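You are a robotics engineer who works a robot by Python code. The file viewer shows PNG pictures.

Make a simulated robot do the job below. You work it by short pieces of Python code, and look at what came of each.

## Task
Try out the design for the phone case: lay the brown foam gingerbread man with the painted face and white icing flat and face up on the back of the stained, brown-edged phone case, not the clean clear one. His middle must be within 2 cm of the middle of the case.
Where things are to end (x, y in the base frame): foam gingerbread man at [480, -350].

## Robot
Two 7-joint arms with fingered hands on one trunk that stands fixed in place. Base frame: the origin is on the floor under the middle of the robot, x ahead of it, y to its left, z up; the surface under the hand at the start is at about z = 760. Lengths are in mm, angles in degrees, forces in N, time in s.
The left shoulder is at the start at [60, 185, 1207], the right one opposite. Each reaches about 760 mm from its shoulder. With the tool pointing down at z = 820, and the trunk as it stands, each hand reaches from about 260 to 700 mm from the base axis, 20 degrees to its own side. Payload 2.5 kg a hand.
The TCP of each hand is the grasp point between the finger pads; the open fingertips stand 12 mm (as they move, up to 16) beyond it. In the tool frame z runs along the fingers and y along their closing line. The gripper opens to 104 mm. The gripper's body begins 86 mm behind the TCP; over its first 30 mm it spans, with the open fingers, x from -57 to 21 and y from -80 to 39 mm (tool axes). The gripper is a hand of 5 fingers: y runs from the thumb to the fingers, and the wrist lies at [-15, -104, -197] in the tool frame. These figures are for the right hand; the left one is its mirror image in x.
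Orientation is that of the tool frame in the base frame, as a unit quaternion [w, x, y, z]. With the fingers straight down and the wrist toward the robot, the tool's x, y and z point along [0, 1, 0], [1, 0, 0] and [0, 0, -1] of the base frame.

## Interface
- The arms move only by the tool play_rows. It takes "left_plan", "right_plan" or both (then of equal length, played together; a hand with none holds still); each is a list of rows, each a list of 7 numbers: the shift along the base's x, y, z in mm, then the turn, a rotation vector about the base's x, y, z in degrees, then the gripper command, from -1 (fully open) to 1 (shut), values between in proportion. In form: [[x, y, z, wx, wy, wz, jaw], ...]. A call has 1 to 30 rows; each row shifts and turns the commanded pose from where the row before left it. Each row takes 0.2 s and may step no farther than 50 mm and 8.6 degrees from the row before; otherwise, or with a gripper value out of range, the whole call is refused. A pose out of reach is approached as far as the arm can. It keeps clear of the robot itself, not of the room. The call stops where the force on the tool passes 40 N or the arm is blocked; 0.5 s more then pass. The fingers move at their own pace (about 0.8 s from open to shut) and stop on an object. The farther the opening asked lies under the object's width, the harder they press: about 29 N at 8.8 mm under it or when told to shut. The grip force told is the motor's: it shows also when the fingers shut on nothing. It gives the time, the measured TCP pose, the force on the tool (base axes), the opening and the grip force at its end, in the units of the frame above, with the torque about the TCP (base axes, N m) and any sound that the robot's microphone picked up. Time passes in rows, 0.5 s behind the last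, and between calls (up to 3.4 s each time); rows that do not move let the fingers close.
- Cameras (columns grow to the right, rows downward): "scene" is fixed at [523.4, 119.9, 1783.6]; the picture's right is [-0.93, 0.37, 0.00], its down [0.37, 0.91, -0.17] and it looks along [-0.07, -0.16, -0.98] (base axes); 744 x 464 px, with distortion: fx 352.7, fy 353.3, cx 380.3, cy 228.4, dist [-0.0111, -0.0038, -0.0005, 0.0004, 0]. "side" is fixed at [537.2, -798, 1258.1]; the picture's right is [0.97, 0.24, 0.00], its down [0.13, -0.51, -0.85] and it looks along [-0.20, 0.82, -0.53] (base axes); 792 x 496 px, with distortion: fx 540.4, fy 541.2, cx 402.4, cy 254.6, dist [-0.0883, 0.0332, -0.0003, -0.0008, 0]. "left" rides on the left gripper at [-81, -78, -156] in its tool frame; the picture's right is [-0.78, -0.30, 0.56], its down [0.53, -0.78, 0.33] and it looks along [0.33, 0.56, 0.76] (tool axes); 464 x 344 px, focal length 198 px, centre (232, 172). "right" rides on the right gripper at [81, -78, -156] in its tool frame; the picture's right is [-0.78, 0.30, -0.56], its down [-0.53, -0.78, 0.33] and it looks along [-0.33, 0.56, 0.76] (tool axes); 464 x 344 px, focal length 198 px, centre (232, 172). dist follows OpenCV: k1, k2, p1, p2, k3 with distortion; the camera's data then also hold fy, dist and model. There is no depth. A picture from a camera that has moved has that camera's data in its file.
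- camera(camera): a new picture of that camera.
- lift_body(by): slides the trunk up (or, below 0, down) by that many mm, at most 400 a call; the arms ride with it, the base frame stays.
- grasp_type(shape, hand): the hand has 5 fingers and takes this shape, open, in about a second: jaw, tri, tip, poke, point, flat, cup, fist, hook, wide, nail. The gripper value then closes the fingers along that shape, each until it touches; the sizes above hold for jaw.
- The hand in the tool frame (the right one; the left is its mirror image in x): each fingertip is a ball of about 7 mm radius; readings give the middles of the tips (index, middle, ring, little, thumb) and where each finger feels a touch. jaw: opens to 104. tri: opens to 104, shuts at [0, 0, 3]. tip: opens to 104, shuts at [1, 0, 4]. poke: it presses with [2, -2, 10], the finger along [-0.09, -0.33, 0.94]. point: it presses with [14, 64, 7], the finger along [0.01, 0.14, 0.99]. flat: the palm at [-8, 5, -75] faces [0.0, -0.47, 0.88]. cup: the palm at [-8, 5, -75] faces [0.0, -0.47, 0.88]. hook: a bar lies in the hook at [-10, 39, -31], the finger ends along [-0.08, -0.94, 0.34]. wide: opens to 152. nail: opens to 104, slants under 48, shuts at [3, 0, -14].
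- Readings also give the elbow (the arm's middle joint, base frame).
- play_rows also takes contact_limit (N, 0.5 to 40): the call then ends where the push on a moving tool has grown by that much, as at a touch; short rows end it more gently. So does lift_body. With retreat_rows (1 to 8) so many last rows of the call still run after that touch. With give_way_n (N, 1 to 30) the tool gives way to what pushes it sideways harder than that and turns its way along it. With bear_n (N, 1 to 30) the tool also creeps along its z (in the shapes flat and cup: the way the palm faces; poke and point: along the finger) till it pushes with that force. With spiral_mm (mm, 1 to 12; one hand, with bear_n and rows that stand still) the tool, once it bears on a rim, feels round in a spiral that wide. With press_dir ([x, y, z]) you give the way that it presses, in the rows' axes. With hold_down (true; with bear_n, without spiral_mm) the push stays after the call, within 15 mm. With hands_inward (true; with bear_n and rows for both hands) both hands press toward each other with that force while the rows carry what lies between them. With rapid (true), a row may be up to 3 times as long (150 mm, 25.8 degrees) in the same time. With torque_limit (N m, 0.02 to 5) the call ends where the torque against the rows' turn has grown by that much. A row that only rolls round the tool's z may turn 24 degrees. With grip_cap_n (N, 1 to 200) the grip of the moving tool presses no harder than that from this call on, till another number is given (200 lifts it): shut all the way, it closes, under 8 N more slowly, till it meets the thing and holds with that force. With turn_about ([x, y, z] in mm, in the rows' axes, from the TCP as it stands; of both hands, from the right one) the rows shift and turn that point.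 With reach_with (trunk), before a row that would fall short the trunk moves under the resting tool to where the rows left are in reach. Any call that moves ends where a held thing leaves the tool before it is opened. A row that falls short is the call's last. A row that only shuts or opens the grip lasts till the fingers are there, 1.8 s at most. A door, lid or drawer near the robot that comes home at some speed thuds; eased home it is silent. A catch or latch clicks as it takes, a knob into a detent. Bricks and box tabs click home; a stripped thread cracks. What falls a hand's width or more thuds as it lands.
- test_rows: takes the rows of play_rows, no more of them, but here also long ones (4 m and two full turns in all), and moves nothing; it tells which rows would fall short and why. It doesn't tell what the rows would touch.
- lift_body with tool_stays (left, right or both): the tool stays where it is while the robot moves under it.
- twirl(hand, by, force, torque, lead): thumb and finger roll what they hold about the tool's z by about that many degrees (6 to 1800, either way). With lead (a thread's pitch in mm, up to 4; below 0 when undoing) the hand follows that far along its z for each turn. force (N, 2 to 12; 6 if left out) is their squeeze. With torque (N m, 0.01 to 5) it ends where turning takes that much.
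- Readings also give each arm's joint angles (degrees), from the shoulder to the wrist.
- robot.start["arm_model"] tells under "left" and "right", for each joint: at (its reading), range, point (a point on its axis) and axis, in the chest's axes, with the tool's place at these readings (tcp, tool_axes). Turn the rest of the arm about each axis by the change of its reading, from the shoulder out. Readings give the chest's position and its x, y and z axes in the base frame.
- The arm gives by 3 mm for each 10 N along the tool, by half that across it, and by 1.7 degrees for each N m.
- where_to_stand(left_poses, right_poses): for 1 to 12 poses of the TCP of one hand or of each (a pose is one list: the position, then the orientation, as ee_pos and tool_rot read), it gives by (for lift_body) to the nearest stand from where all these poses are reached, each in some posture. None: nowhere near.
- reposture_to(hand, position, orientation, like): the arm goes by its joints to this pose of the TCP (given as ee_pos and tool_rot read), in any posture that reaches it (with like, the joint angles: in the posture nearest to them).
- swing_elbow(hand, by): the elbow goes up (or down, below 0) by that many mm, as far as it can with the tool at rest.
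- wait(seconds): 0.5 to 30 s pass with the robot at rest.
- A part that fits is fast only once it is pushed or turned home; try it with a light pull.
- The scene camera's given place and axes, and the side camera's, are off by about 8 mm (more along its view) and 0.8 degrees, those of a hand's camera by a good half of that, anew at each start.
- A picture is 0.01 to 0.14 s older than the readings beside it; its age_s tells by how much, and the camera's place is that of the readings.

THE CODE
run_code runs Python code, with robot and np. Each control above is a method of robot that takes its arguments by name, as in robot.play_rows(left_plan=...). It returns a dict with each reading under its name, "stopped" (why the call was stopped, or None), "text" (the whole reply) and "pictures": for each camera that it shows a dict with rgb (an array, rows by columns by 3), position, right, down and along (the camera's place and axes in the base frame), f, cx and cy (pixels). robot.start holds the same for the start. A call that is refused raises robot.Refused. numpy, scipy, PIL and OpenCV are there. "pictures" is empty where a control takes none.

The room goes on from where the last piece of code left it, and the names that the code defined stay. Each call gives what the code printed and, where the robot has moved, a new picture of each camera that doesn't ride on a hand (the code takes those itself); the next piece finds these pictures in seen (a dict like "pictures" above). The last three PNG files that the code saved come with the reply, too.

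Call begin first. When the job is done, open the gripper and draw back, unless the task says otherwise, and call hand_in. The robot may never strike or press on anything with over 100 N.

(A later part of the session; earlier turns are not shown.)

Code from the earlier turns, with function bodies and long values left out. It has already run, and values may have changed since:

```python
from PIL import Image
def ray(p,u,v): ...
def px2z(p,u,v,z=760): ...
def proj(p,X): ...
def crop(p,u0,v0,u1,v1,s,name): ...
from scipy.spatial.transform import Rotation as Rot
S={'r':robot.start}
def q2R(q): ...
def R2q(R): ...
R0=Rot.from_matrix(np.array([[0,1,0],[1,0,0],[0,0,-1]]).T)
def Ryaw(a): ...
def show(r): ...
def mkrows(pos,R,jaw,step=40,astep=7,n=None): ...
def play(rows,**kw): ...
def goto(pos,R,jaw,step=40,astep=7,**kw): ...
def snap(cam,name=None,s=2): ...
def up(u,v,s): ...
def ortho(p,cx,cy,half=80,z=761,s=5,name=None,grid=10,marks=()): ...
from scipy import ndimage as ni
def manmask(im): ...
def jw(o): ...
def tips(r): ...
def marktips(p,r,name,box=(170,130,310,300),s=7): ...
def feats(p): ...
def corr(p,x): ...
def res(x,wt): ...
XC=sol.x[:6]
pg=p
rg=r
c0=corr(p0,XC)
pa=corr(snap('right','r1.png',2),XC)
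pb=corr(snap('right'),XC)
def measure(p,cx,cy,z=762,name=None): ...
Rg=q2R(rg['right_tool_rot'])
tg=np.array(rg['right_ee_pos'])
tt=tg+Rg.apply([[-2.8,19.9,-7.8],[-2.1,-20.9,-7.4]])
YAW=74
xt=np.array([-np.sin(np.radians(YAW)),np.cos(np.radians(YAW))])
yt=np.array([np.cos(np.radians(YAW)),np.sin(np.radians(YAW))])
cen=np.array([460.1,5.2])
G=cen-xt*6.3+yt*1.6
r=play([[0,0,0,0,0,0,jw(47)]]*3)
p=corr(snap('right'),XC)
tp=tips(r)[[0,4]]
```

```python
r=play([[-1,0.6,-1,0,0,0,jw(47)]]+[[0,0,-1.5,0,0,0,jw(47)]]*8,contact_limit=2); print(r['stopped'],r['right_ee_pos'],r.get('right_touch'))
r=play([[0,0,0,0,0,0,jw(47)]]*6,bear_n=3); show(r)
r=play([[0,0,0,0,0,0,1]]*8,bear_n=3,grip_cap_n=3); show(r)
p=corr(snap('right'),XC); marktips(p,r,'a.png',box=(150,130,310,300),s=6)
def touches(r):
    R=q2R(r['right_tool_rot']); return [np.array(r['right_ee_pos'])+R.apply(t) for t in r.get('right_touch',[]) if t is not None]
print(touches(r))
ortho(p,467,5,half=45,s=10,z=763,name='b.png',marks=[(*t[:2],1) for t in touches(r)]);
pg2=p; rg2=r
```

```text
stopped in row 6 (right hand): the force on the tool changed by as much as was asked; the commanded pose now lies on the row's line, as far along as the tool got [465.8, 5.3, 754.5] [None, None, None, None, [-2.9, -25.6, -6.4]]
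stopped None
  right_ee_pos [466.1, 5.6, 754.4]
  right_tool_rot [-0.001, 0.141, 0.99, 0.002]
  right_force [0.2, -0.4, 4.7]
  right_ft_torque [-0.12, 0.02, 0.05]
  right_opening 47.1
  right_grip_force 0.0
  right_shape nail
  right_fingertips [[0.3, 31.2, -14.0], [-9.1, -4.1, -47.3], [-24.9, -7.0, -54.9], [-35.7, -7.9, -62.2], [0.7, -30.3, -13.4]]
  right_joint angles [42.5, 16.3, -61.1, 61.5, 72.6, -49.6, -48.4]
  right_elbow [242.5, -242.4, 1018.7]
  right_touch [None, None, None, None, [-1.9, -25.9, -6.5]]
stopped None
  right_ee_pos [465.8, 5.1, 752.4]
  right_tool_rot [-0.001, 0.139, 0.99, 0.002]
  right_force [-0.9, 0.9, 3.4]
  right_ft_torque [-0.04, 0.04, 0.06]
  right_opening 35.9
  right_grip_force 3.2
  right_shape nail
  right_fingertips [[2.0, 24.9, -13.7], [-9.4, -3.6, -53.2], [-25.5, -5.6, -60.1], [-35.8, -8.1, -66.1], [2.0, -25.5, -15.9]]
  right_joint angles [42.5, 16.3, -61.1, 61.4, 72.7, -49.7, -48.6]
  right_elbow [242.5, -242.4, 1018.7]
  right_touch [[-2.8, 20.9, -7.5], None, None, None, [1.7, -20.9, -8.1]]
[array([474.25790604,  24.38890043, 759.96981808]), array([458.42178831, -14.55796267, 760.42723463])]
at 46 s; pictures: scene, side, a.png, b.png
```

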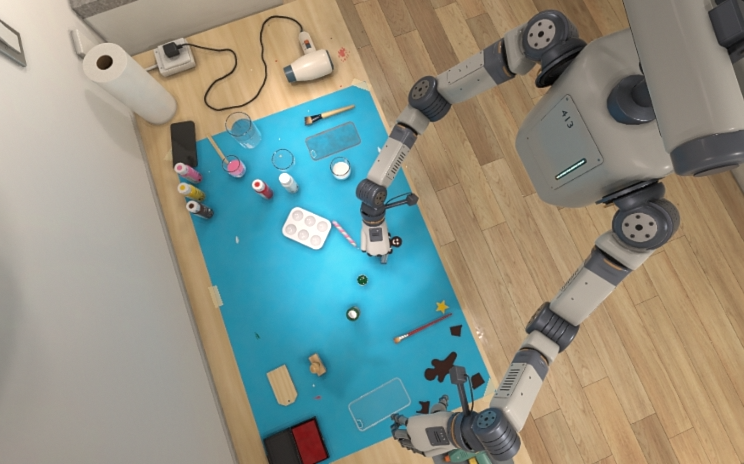

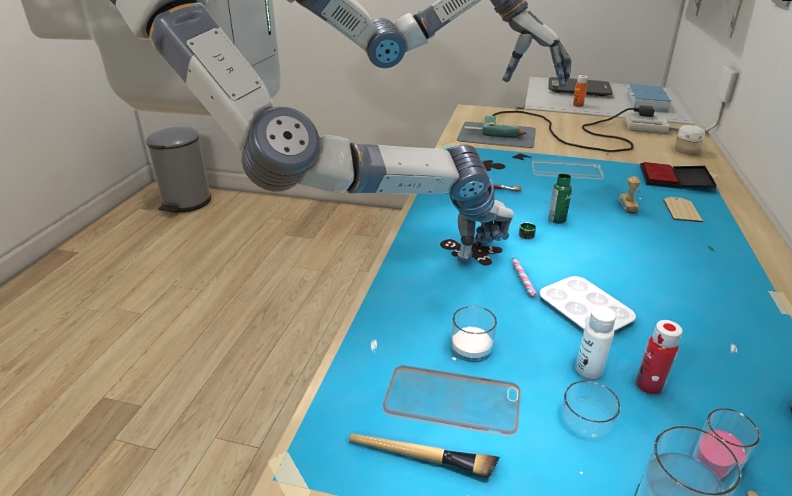

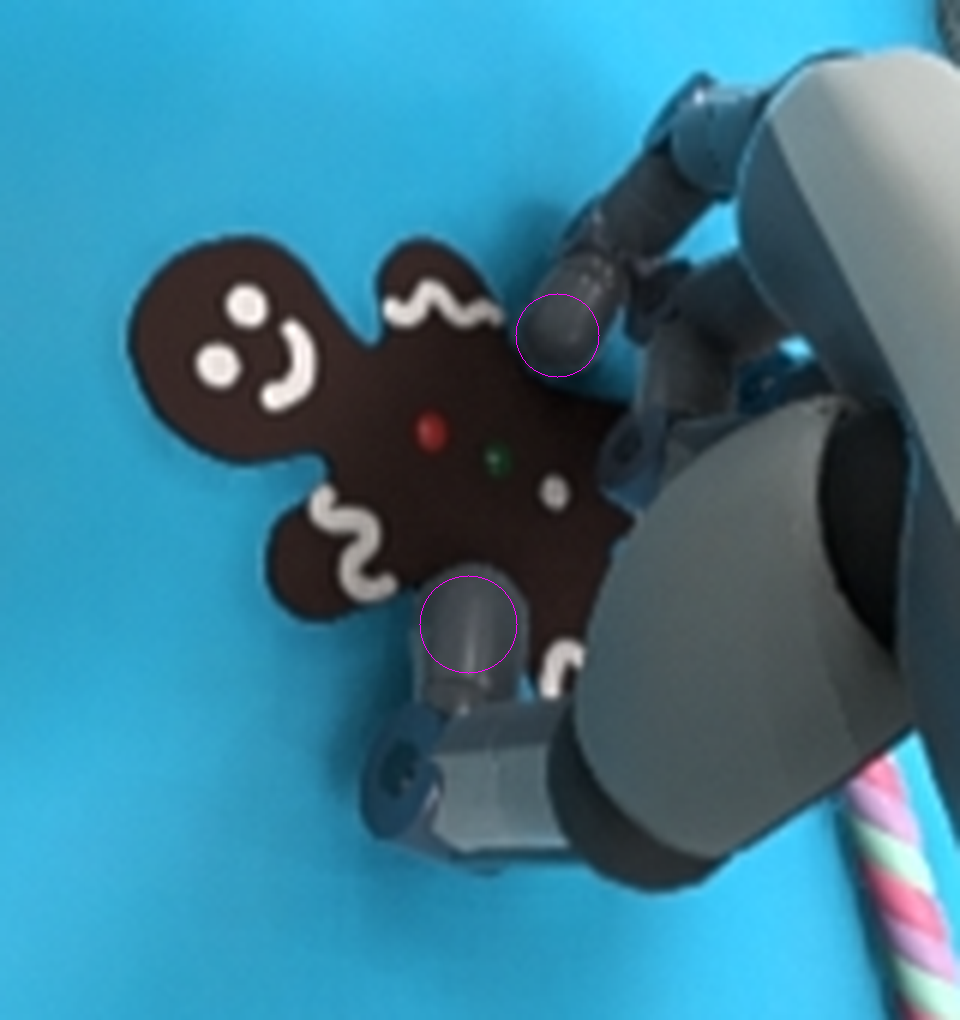

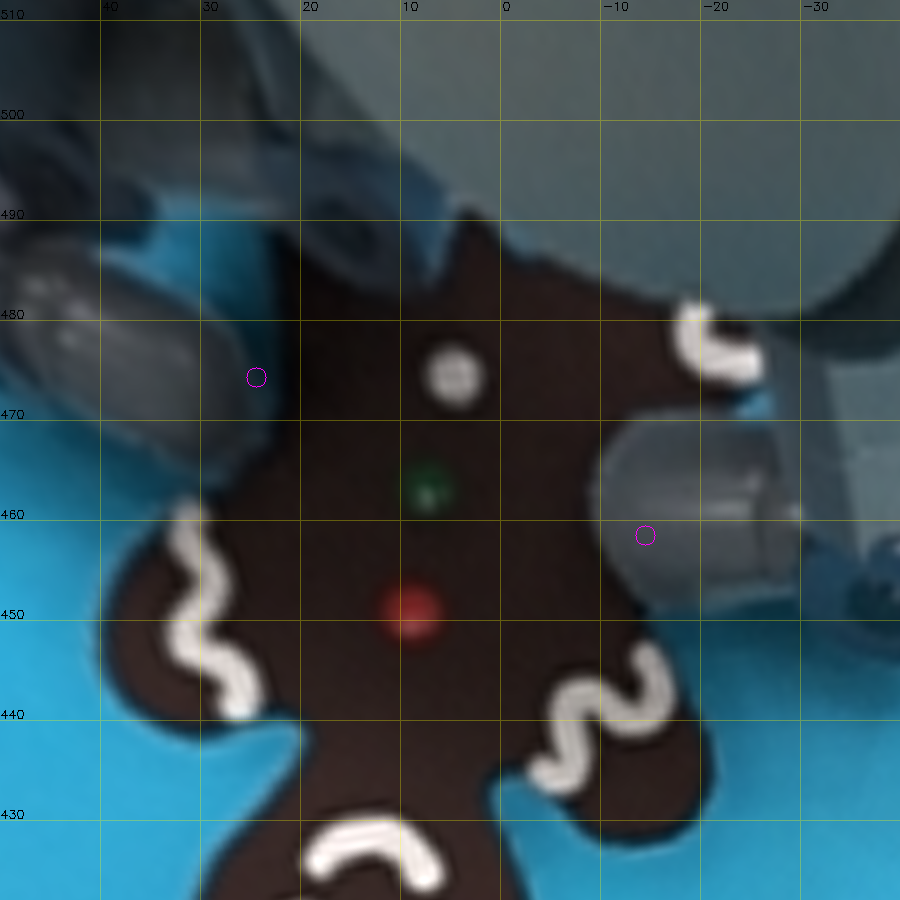

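```python
def track(p,init):
    a=p['rgb'].astype(float); out=[]
    for i,(u,v) in enumerate(init):
        sc=a[...,0]-0.5*a[...,1] if i==0 else a[...,0]
        scs=ni.gaussian_filter(sc,1.0); u,v=int(round(u)),int(round(v)); w=4
        for it in range(4):
            sub=scs[v-1:v+2,u-1:u+2]; k=np.unravel_index(sub.argmax(),sub.shape); v+=k[0]-1;u+=k[1]-1
        sub=sc[v-w:v+w+1,u-w:u+w+1]; sub=np.clip(sub-(sub.max()*.5+sub.min()*.5),0,None); g=np.mgrid[-w:w+1,-w:w+1]
        out.append([u+(g[1]*sub).sum()/sub.sum(),v+(g[0]*sub).sum()/sub.sum()])
    return np.array(out)
init=[(150+u/6,130+v/6) for u,v in [(431,432),(554,492),(246,304),(217,366)]]
tr0=track(pg2,init); print(tr0.round(1).tolist())
def status(r):
    p=corr(snap('right'),XC); t=track(p,tr0)
    print(r['clock'],r['stopped'],r['right_ee_pos'],r['right_opening'],r['right_grip_force'],[x for x in r.get('right_touch',[]) if x is not None],(t-tr0).round(1).tolist())
    return p
r=play([[0,0,3,0,0,0,1]]*3); p=status(r)
for i in range(6):
    r=robot.wait(seconds=1.5); S['r']=r; p=status(r)
    if r['stopped'] or r['right_opening']<30: break
marktips(p,r,'a.png',box=(150,130,310,300),s=6)
ps=snap('side'); crop(ps,400,170,540,290,7,'b.png')
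```

```text
[[221.3, 201.5], [242.0, 211.7], [190.7, 180.5], [185.8, 190.4]]
47.4 None [466.3, 4.7, 761.3] 35.7 2.8 [[-3.8, 19.8, -7.8], [-2.4, -21.2, -7.5]] [[-0.5, 0.2], [-0.1, 0.3], [-0.6, 0.5], [-0.7, 0.5]]
48.9 None [466.4, 4.8, 761.3] 35.7 2.3 [[-2.9, 20.0, -7.7], [-1.5, -20.7, -6.9]] [[-0.5, 0.2], [-0.1, 0.3], [-0.6, 0.5], [-0.7, 0.5]]
50.4 None [466.4, 4.8, 761.3] 35.7 2.9 [[-2.6, 20.3, -7.2], [-2.6, -21.5, -8.3]] [[-0.5, 0.2], [-0.1, 0.3], [-0.6, 0.5], [-0.7, 0.5]]
51.9 None [466.4, 4.8, 761.3] 35.7 2.8 [[-3.1, 19.9, -7.8], [-2.1, -21.2, -7.9]] [[-0.5, 0.2], [-0.1, 0.3], [-0.6, 0.5], [-0.7, 0.5]]
53.4 None [466.4, 4.8, 761.3] 35.7 3.0 [[-2.8, 20.5, -7.9], [-2.4, -21.0, -8.0]] [[-0.5, 0.2], [-0.1, 0.3], [-0.6, 0.5], [-0.7, 0.5]]
54.9 None [466.4, 4.8, 761.3] 35.7 3.0 [[-2.8, 19.9, -8.6], [-1.5, -21.0, -7.3]] [[-0.5, 0.2], [-0.1, 0.3], [-0.6, 0.5], [-0.7, 0.4]]
56.4 None [466.4, 4.8, 761.3] 35.7 2.7 [[-3.1, 19.8, -7.8], [-1.3, -21.3, -7.8]] [[-0.5, 0.2], [-0.1, 0.3], [-0.6, 0.5], [-0.7, 0.5]]
at 56 s; pictures: scene, side, a.png, b.png
```

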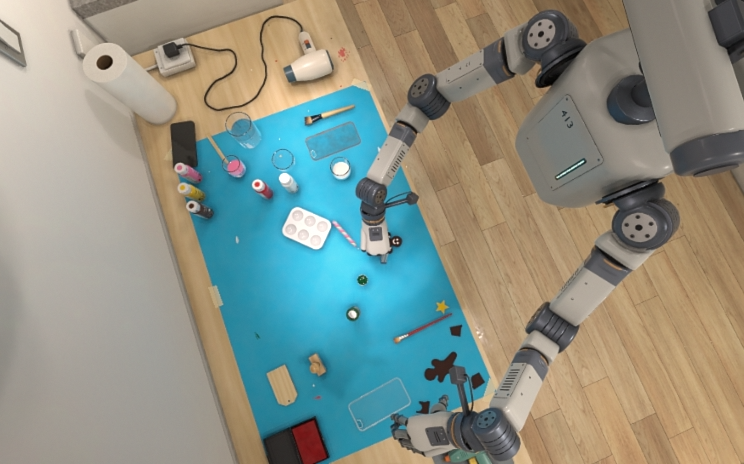

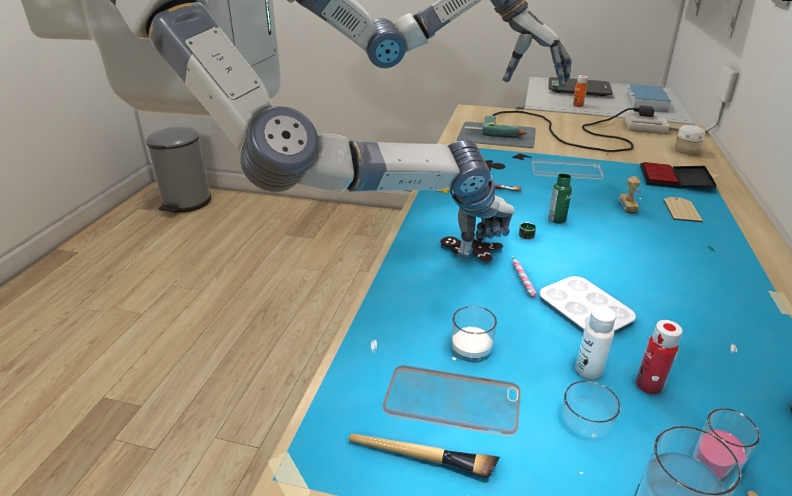

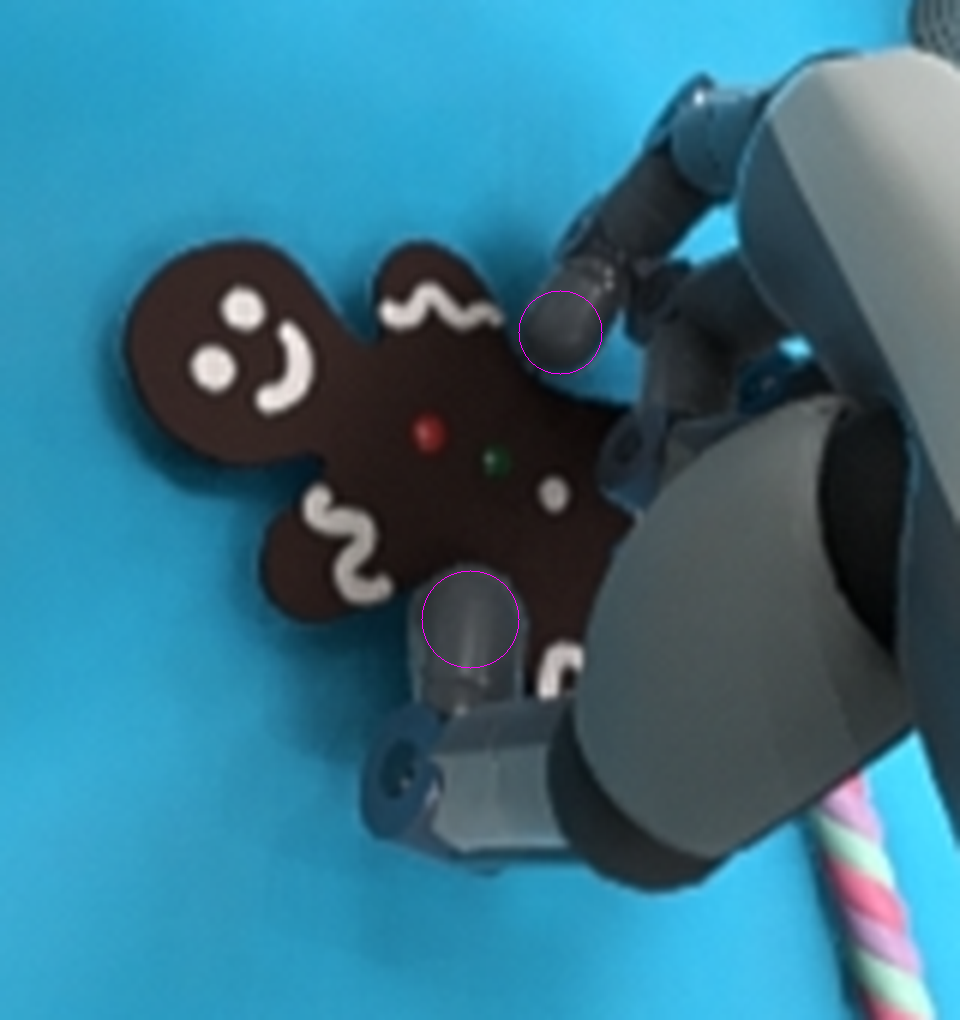

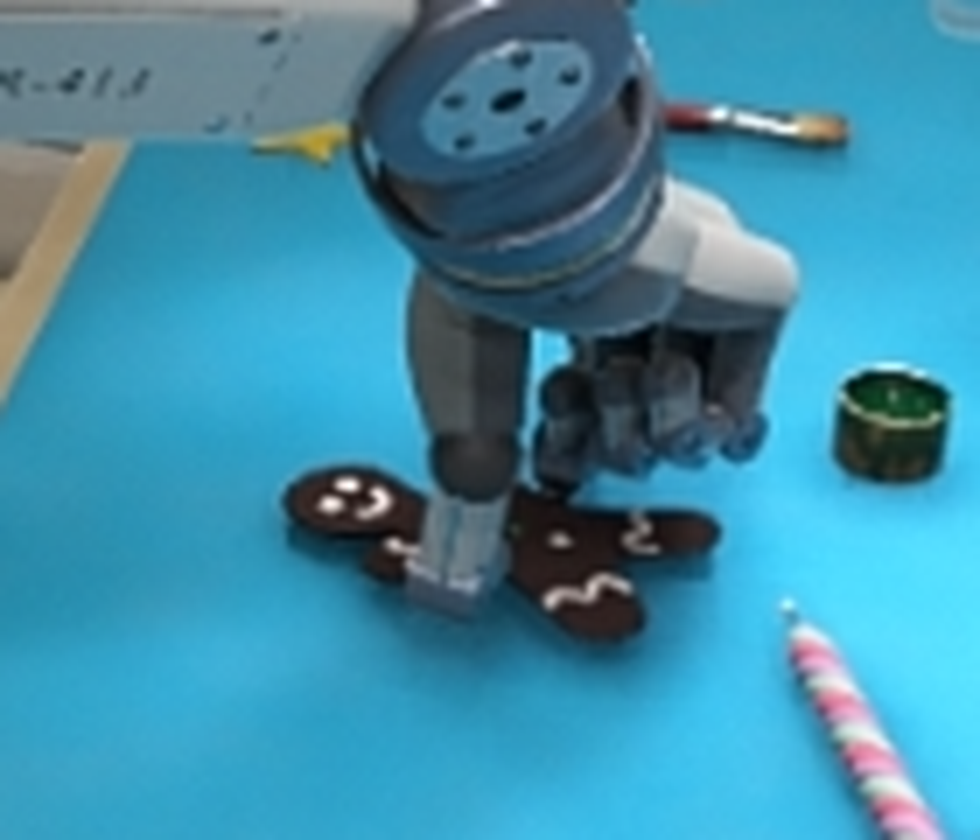

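```python
print('table edge',[px2z(c0,*up(u,v,2),760).round(0) for u,v in [(0,413),(260,523)]])
def stage(pos,yaw,step=6,astep=2.5):
    rows=mkrows(pos,Ryaw(yaw),1,step,astep)
    t=robot.test_rows(right_plan=rows)['text']
    if not t.startswith('every row'): print(t); return False
    r=play(rows); p=status(r); S['p']=p; print('   ',r['right_joint angles'],r['right_elbow'])
    return r['stopped'] is None and r['right_opening']>33 and np.abs(track(p,tr0)-tr0).max()<2.5
for pos,yaw in [([460,-15,765],60),([450,-50,765],30),([440,-90,765],0)]:
    if not stage(pos,yaw): break
marktips(S['p'],S['r'],'a.png',box=(150,130,310,300),s=6)
```

```text
table edge [array([ 303., -166.,  760.]), array([ 301., -354.,  760.])]
58.1 None [459.7, -14.4, 765.6] 35.7 3.3 [[-3.4, 20.2, -9.1], [-1.3, -22.0, -8.2]] [[-0.6, 0.1], [-0.1, 0.3], [-0.6, 0.6], [-0.7, 0.5]]
    [38.1, 23.6, -60.2, 76.4, 57.8, -47.1, -22.6] [223.5, -279.1, 1015.1]
60.8 None [449.7, -49.8, 764.3] 35.7 3.5 [[-2.7, 19.3, -8.3], [-1.4, -20.6, -8.1]] [[-0.4, 0.3], [-0.2, 0.2], [-0.7, 0.6], [-0.7, 0.5]]
    [24.6, 26.3, -51.0, 91.3, 24.3, -52.7, 19.0] [176.4, -290.2, 987.2]
63.6 None [439.3, -90.5, 765.2] 35.7 2.9 [[-3.2, 20.8, -8.4], [-1.6, -20.8, -8.3]] [[-0.5, 0.4], [-0.2, 0.2], [-0.8, 0.7], [-0.9, 0.6]]
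    [14.7, 22.9, -43.4, 98.3, 0.0, -66.7, 47.9] [140.0, -279.6, 965.2]
at 64 s; pictures: scene, side, a.png
```

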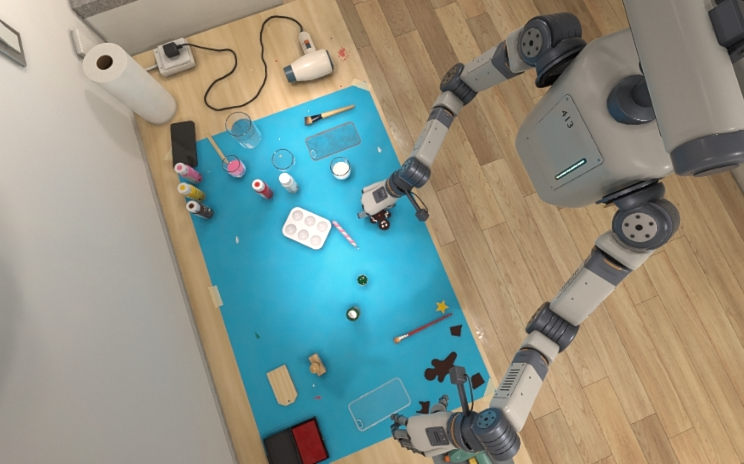

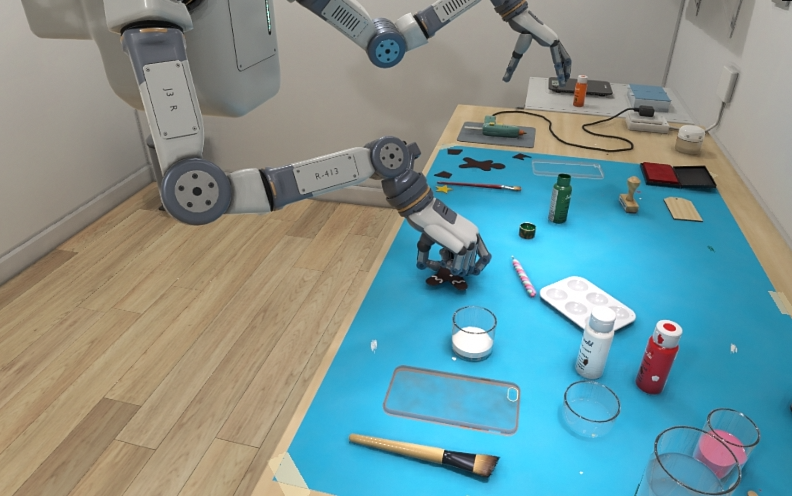

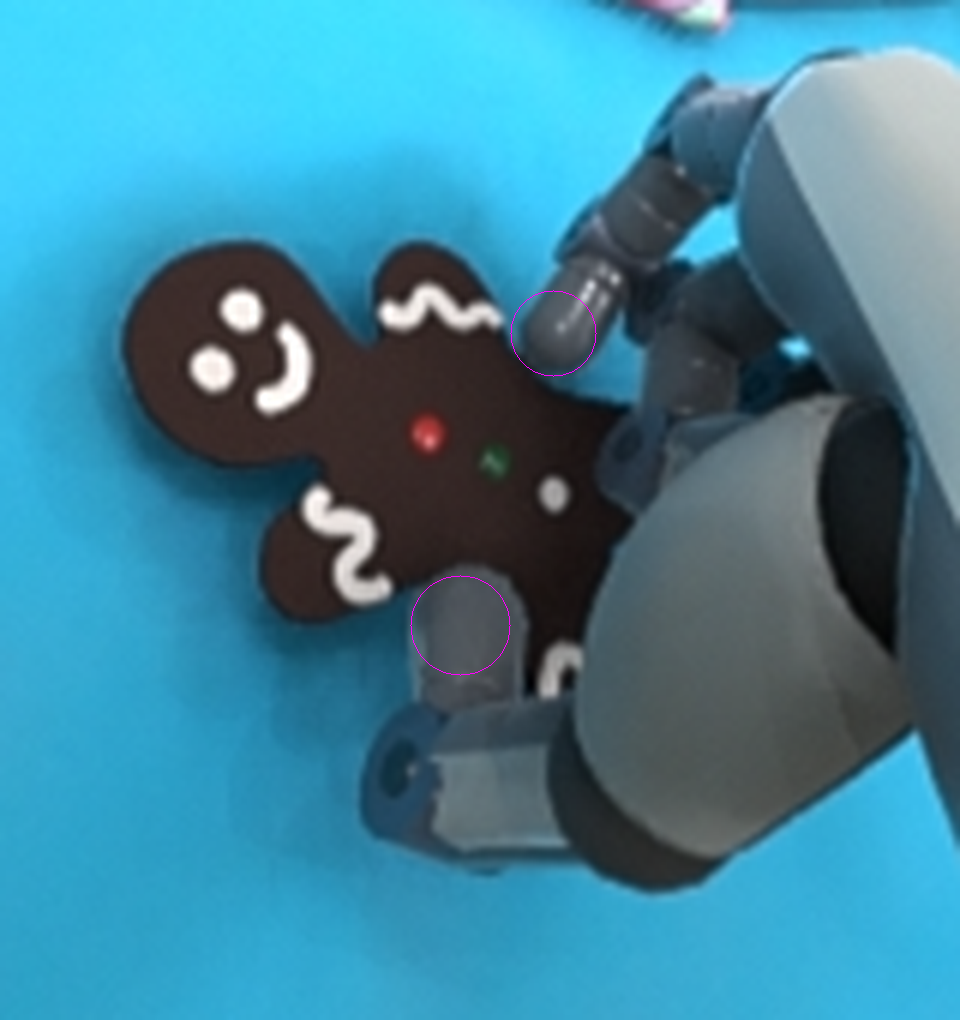

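```python
for pos,yaw in [([415,-140,766],-30),([385,-195,768],-55)]:
    if not stage(pos,yaw): break
marktips(S['p'],S['r'],'a.png',box=(150,130,310,300),s=6)
print(robot.test_rows(right_plan=[[0,-60,4,0,0,-15,1],[0,-95,0,0,0,-24,1],[90,0,0,0,0,0,1],[0,0,-14,0,0,0,1]])['text'])
```

```text
66.5 None [414.5, -139.5, 767.2] 35.7 3.3 [[-3.1, 19.1, -8.0], [-2.0, -20.6, -8.1]] [[-0.6, 0.3], [-0.2, 0.1], [-1.0, 0.8], [-1.1, 0.7]]
    [7.0, 17.4, -36.0, 102.0, -16.1, -82.9, 68.1] [107.5, -255.0, 949.2]
69.1 None [386.1, -195.0, 766.4] 35.7 2.8 [[-2.6, 19.9, -7.6], [-2.1, -21.2, -8.9]] [[-0.7, 0.3], [-0.1, 0.1], [-1.0, 0.9], [-1.1, 0.8]]
    [2.4, 15.4, -28.6, 104.1, -22.4, -94.5, 81.8] [88.7, -246.2, 945.6]
every row is in reach
right fingertips at the last pose, as now bent (base frame): [[476.0, -374.0, 772.0], [467.0, -345.0, 811.0], [451.0, -342.0, 818.0], [441.0, -339.0, 824.0], [480.0, -324.0, 772.0]]
at 69 s; pictures: scene, side, a.png
```

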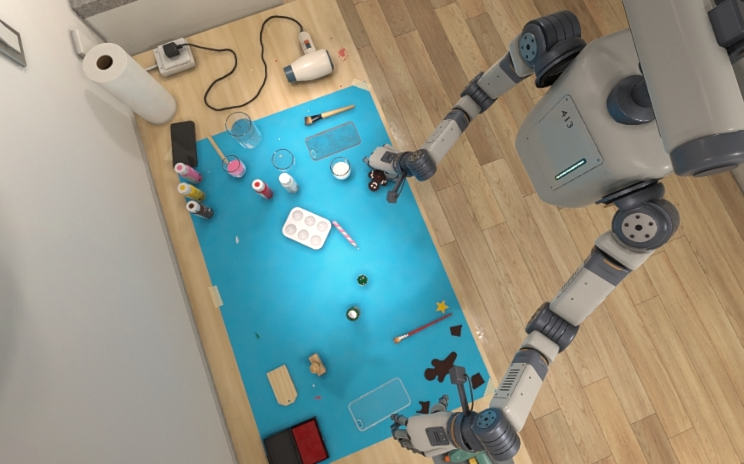

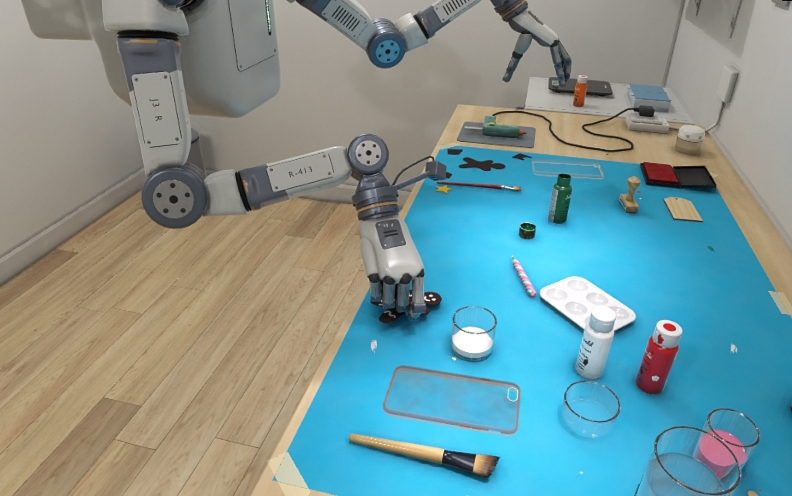

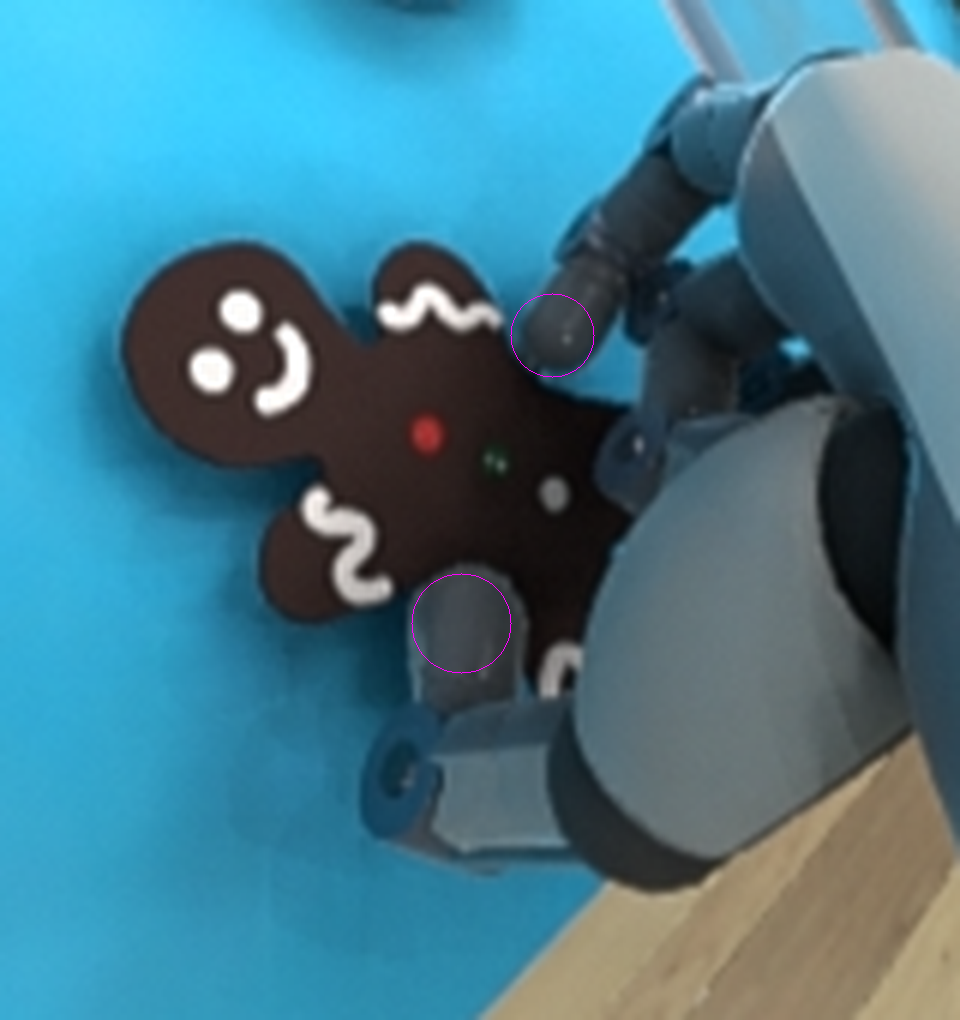

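```python
for pos,yaw in [([385,-255,774],-68),([392,-350,774],-90)]:
    if not stage(pos,yaw): break
ph=S['p']; Image.fromarray(ph['rgb']).resize((928,688),Image.LANCZOS).save('r1.png')
ortho(ph,470,-320,half=115,z=770,s=4,name='a.png');
```

```text
71.7 None [384.2, -254.5, 775.3] 35.7 3.1 [[-3.1, 20.0, -7.7], [-2.6, -21.3, -7.4]] [[-0.8, 0.3], [-0.0, 0.1], [-1.1, 1.0], [-1.2, 0.9]]
    [2.5, 17.7, -19.8, 103.5, -19.8, -98.0, 85.4] [87.9, -259.9, 950.3]
75.2 None [393.7, -351.6, 774.6] 35.7 3.3 [[-3.0, 20.1, -8.3], [-1.3, -21.0, -7.8]] [[-0.8, 0.4], [-0.2, 0.1], [-1.2, 1.1], [-1.3, 1.1]]
    [8.8, 18.7, -6.2, 90.7, -17.5, -99.7, 90.3] [119.4, -264.5, 958.2]
at 75 s; pictures: scene, side, r1.png, a.png
```

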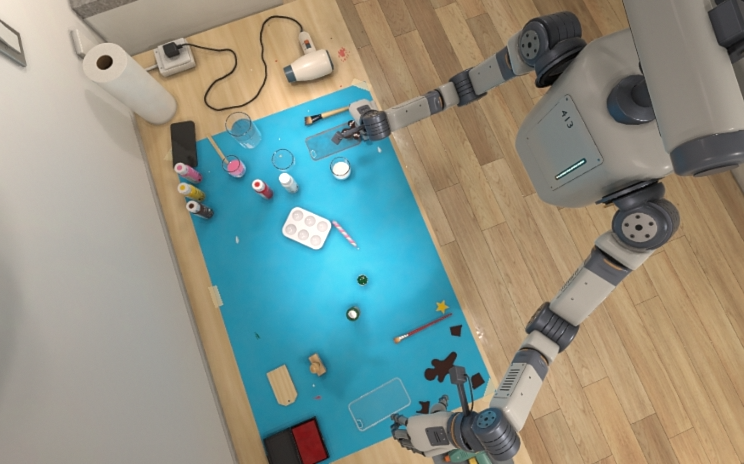

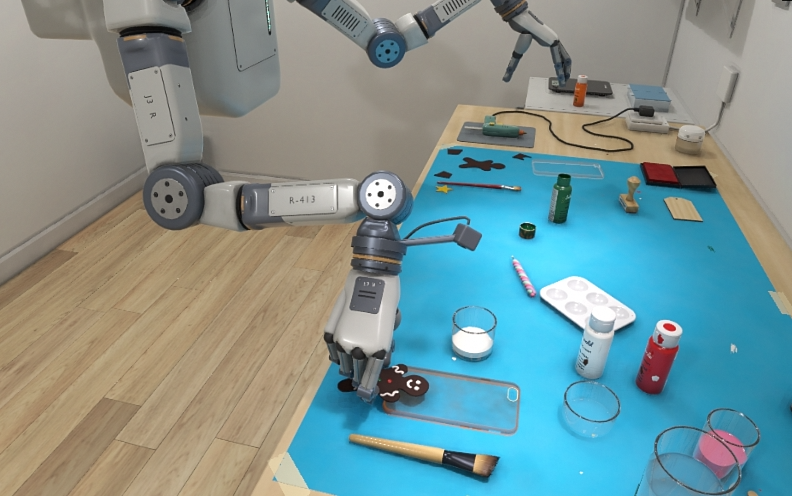

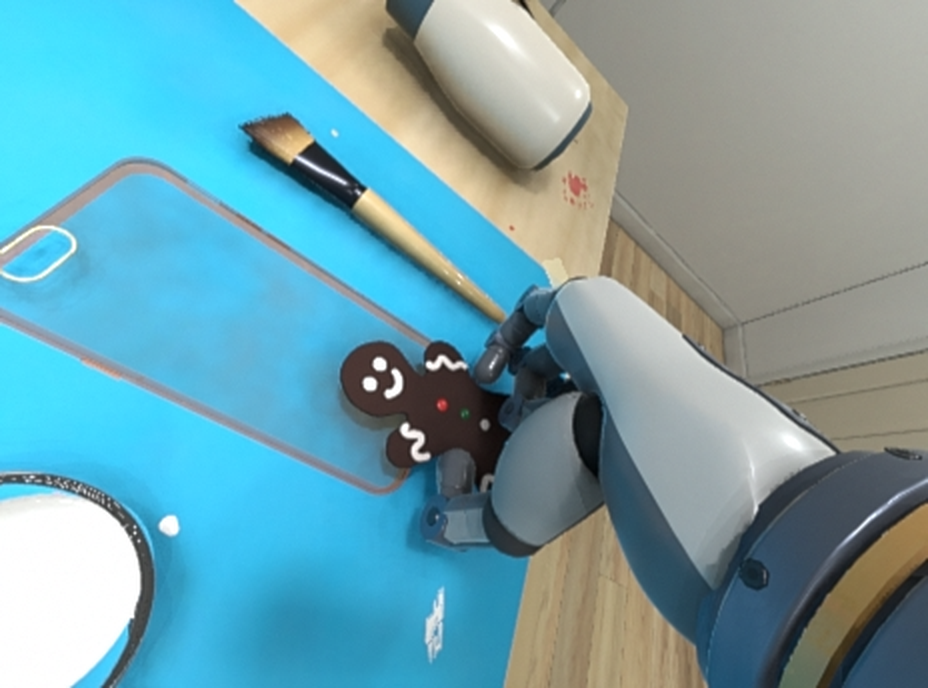

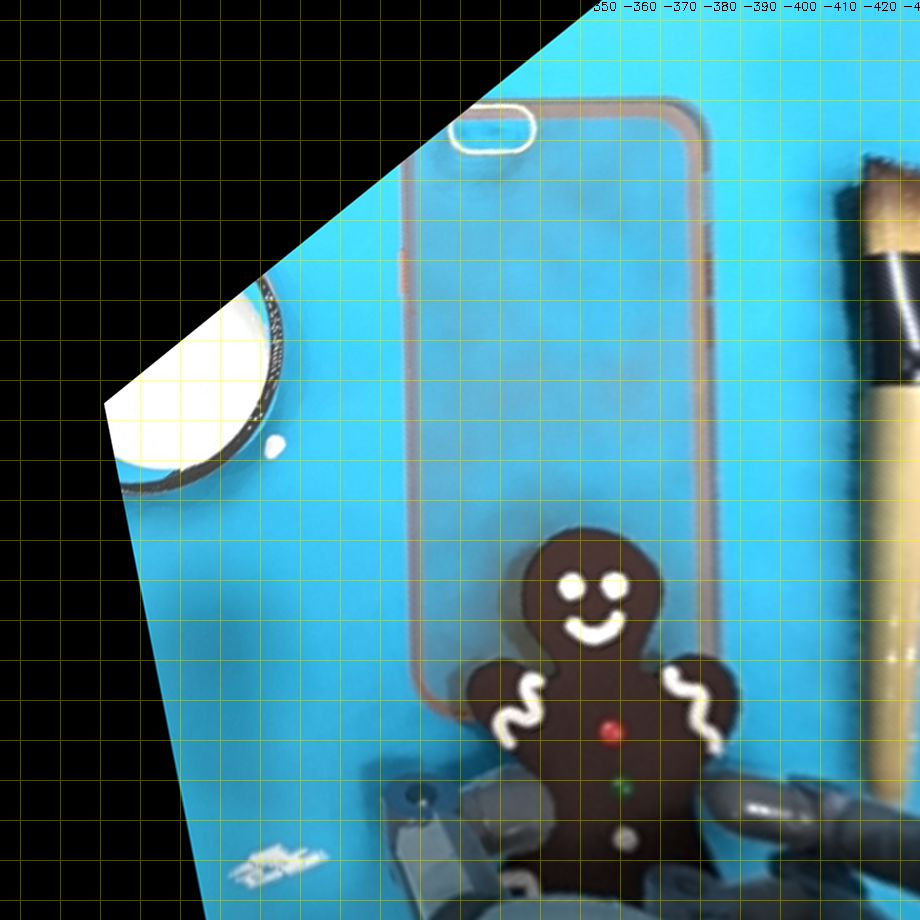

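```python
def manpose(p,init,z):
    t=track(p,init); Q=np.array([px2z(p,*q,z)[:2] for q in t])
    e=(Q[2]+Q[3])/2; a=e-Q[1]; L=np.linalg.norm(a); a/=L; n=np.array([a[1],-a[0]])
    return Q[0]-7.9*a-1.9*n, np.degrees(np.arctan2(a[1],a[0])), L
r=S['r']
c,ang,L=manpose(ph,tr0,r['right_ee_pos'][2]+11); print(c,ang,L)
yaw_now=(q2R(r['right_tool_rot'])*R0.inv()).as_rotvec(degrees=True)[2]
dy=1.0-ang; off=Rot.from_euler('z',dy,degrees=True).apply([*(c-np.array(r['right_ee_pos'][:2])),0])[:2]
TGT=np.array([481.0,-347.5])-off; YF=yaw_now+dy; print(TGT,YF)
ok=stage([435,-350,773],(yaw_now+YF)/2)
if ok:
    rows=mkrows([*TGT,772],Ryaw(YF),1,4,2); print(robot.test_rows(right_plan=rows)['text'])
    r=play(rows,contact_limit=3); p=status(r); show(r)
    print(manpose(p,tr0,r['right_ee_pos'][2]+11))
    Image.fromarray(p['rgb']).resize((928,688),Image.LANCZOS).save('r1.png')
    ps=snap('side'); crop(ps,360,280,560,460,5,'b.png')
```

```text
[ 400.99014697 -349.56260783] 7.153397617528668 57.428988618637426
[ 473.53346586 -348.74421764] -96.15297246611134
76.9 None [434.0, -348.4, 771.4] 35.4 3.0 [[-3.3, 19.7, -8.3], [-2.3, -20.7, -8.4]] [[-0.8, 0.5], [-0.1, 0.1], [-1.4, 1.3], [-1.5, 1.2]]
    [19.3, 16.3, -8.6, 76.7, -19.1, -97.7, 93.2] [164.2, -257.1, 966.5]
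every row is in reach
right fingertips at the last pose, as now bent (base frame): [[473.0, -374.0, 787.0], [466.0, -345.0, 826.0], [450.0, -341.0, 833.0], [439.0, -338.0, 839.0], [479.0, -324.0, 788.0]]
79.4 None [473.2, -350.4, 773.6] 35.4 3.2 [[-2.8, 19.4, -8.2], [-1.8, -20.7, -8.4]] [[-0.9, 0.5], [0.0, 0.1], [-1.5, 1.6], [-1.6, 1.3]]
stopped None
  right_ee_pos [473.2, -350.4, 773.6]
  right_tool_rot [0.003, 0.998, -0.055, 0.002]
  right_force [-0.8, 1.2, 0.7]
  right_ft_torque [-0.02, -0.01, -0.04]
  right_opening 35.4
  right_grip_force 3.2
  right_shape nail
  right_fingertips [[2.0, 24.4, -14.0], [-9.4, -3.6, -53.2], [-25.5, -5.6, -60.1], [-35.8, -8.1, -66.1], [2.0, -25.5, -15.9]]
  right_joint angles [30.4, 13.3, -9.2, 60.6, -21.0, -94.2, 96.4]
  right_elbow [206.8, -242.9, 990.9]
  right_touch [[-2.8, 19.4, -8.2], None, None, None, [-1.8, -20.7, -8.4]]
(array([ 483.70003307, -348.10203877]), np.float64(1.088865426241715), np.float64(58.04980303518985))
at 79 s; pictures: scene, side, r1.png, b.png
```

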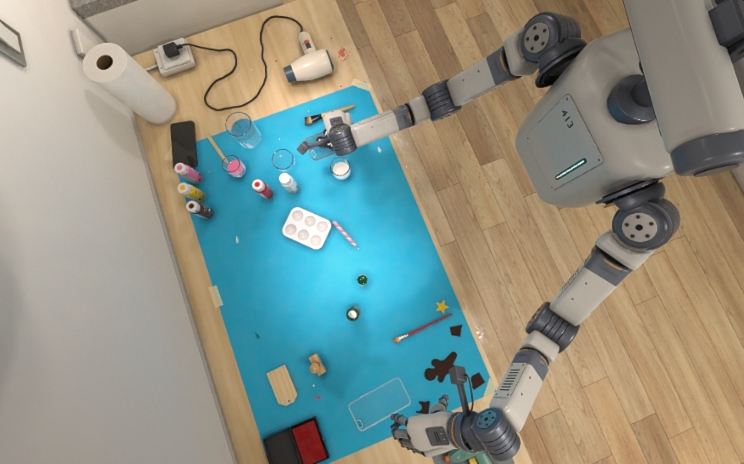

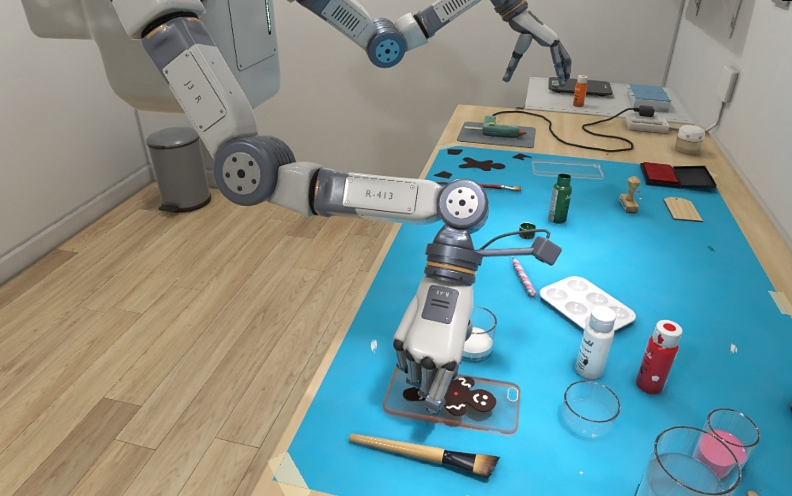

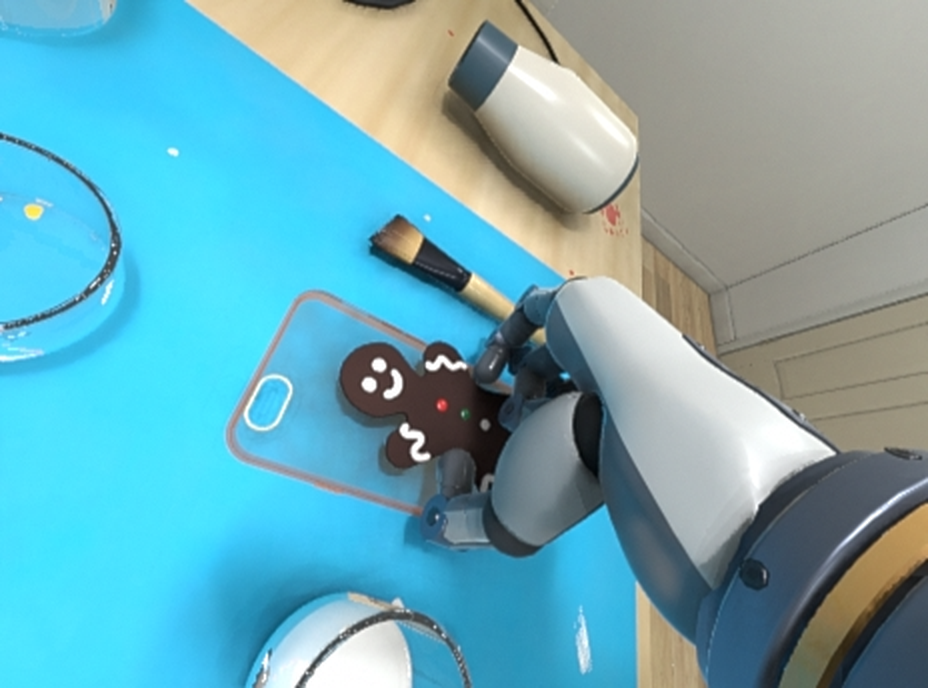

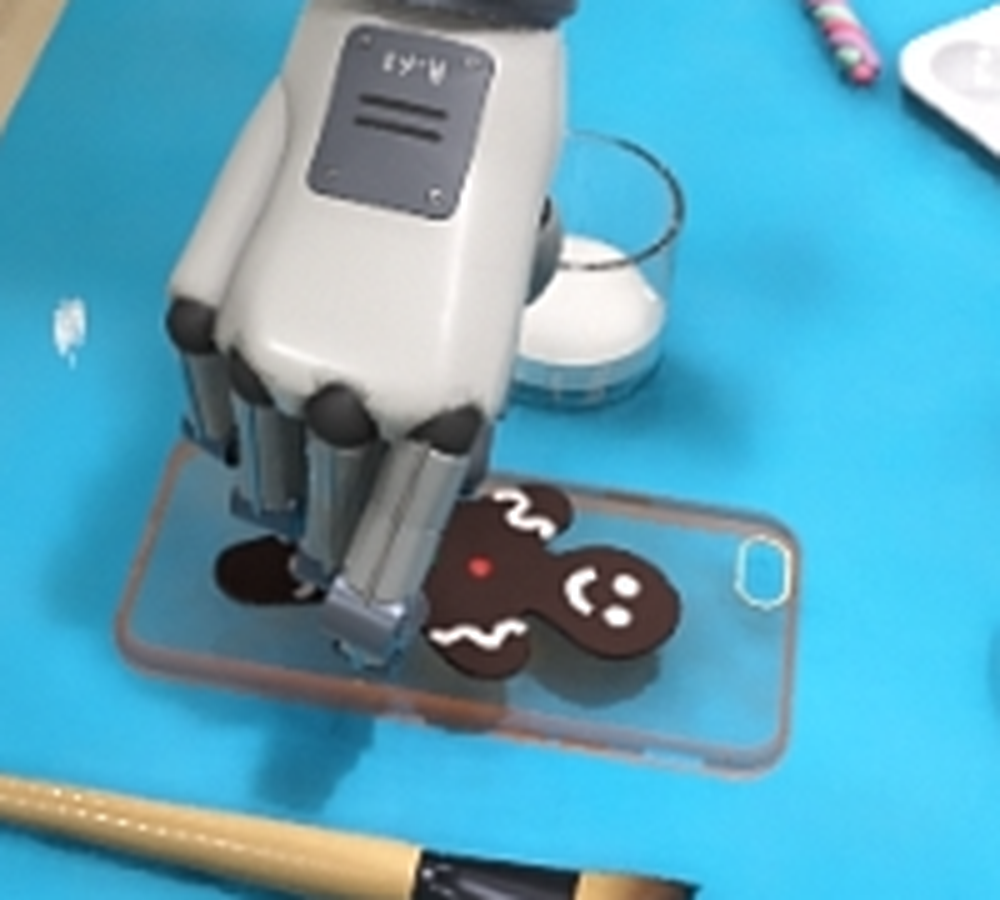

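```python
r=play([[-0.7,1,-2,0,0,0,1]]*2+[[0,0,-1,0,0,0,1]]*14,contact_limit=1.5); p=status(r); show(r)
print(manpose(p,tr0,r['right_ee_pos'][2]+11))
ortho(p,490,-340,half=90,z=r['right_ee_pos'][2]+9,s=5,name='a.png');
ps=snap('side'); crop(ps,360,280,560,460,5,'b.png')
```

```text
82.0 stopped in row 11 (right hand): the force on the tool changed by as much as was asked; the commanded pose now lies on the row's line, as far along as the tool got [472.3, -348.8, 763.5] 35.5 2.5 [[-3.3, 19.7, -8.3], [0.6, -21.1, -8.0]] [[-0.1, 0.1], [-0.1, 0.0], [-0.1, 0.1], [-0.0, 0.1]]
stopped stopped in row 11 (right hand): the force on the tool changed by as much as was asked; the commanded pose now lies on the row's line, as far along as the tool got
  right_ee_pos [472.3, -348.8, 763.5]
  right_tool_rot [0.002, 0.998, -0.056, 0.002]
  right_force [1.3, -0.9, 0.5]
  right_ft_torque [0.0, 0.0, 0.0]
  right_opening 35.5
  right_grip_force 2.5
  right_shape nail
  right_fingertips [[2.0, 24.4, -14.0], [-9.4, -3.6, -53.2], [-25.5, -5.6, -60.1], [-35.8, -8.1, -66.1], [2.0, -25.5, -15.9]]
  right_joint angles [30.2, 12.8, -9.3, 58.8, -21.3, -92.6, 97.5]
  right_elbow [212.8, -240.7, 987.9]
  right_touch [[-3.3, 19.7, -8.3], None, None, None, [0.6, -21.1, -8.0]]
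(array([ 479.09187825, -348.08670103]), np.float64(-0.6034011295105782), np.float64(57.559252037769284))
at 82 s; pictures: scene, side, a.png, b.png
```

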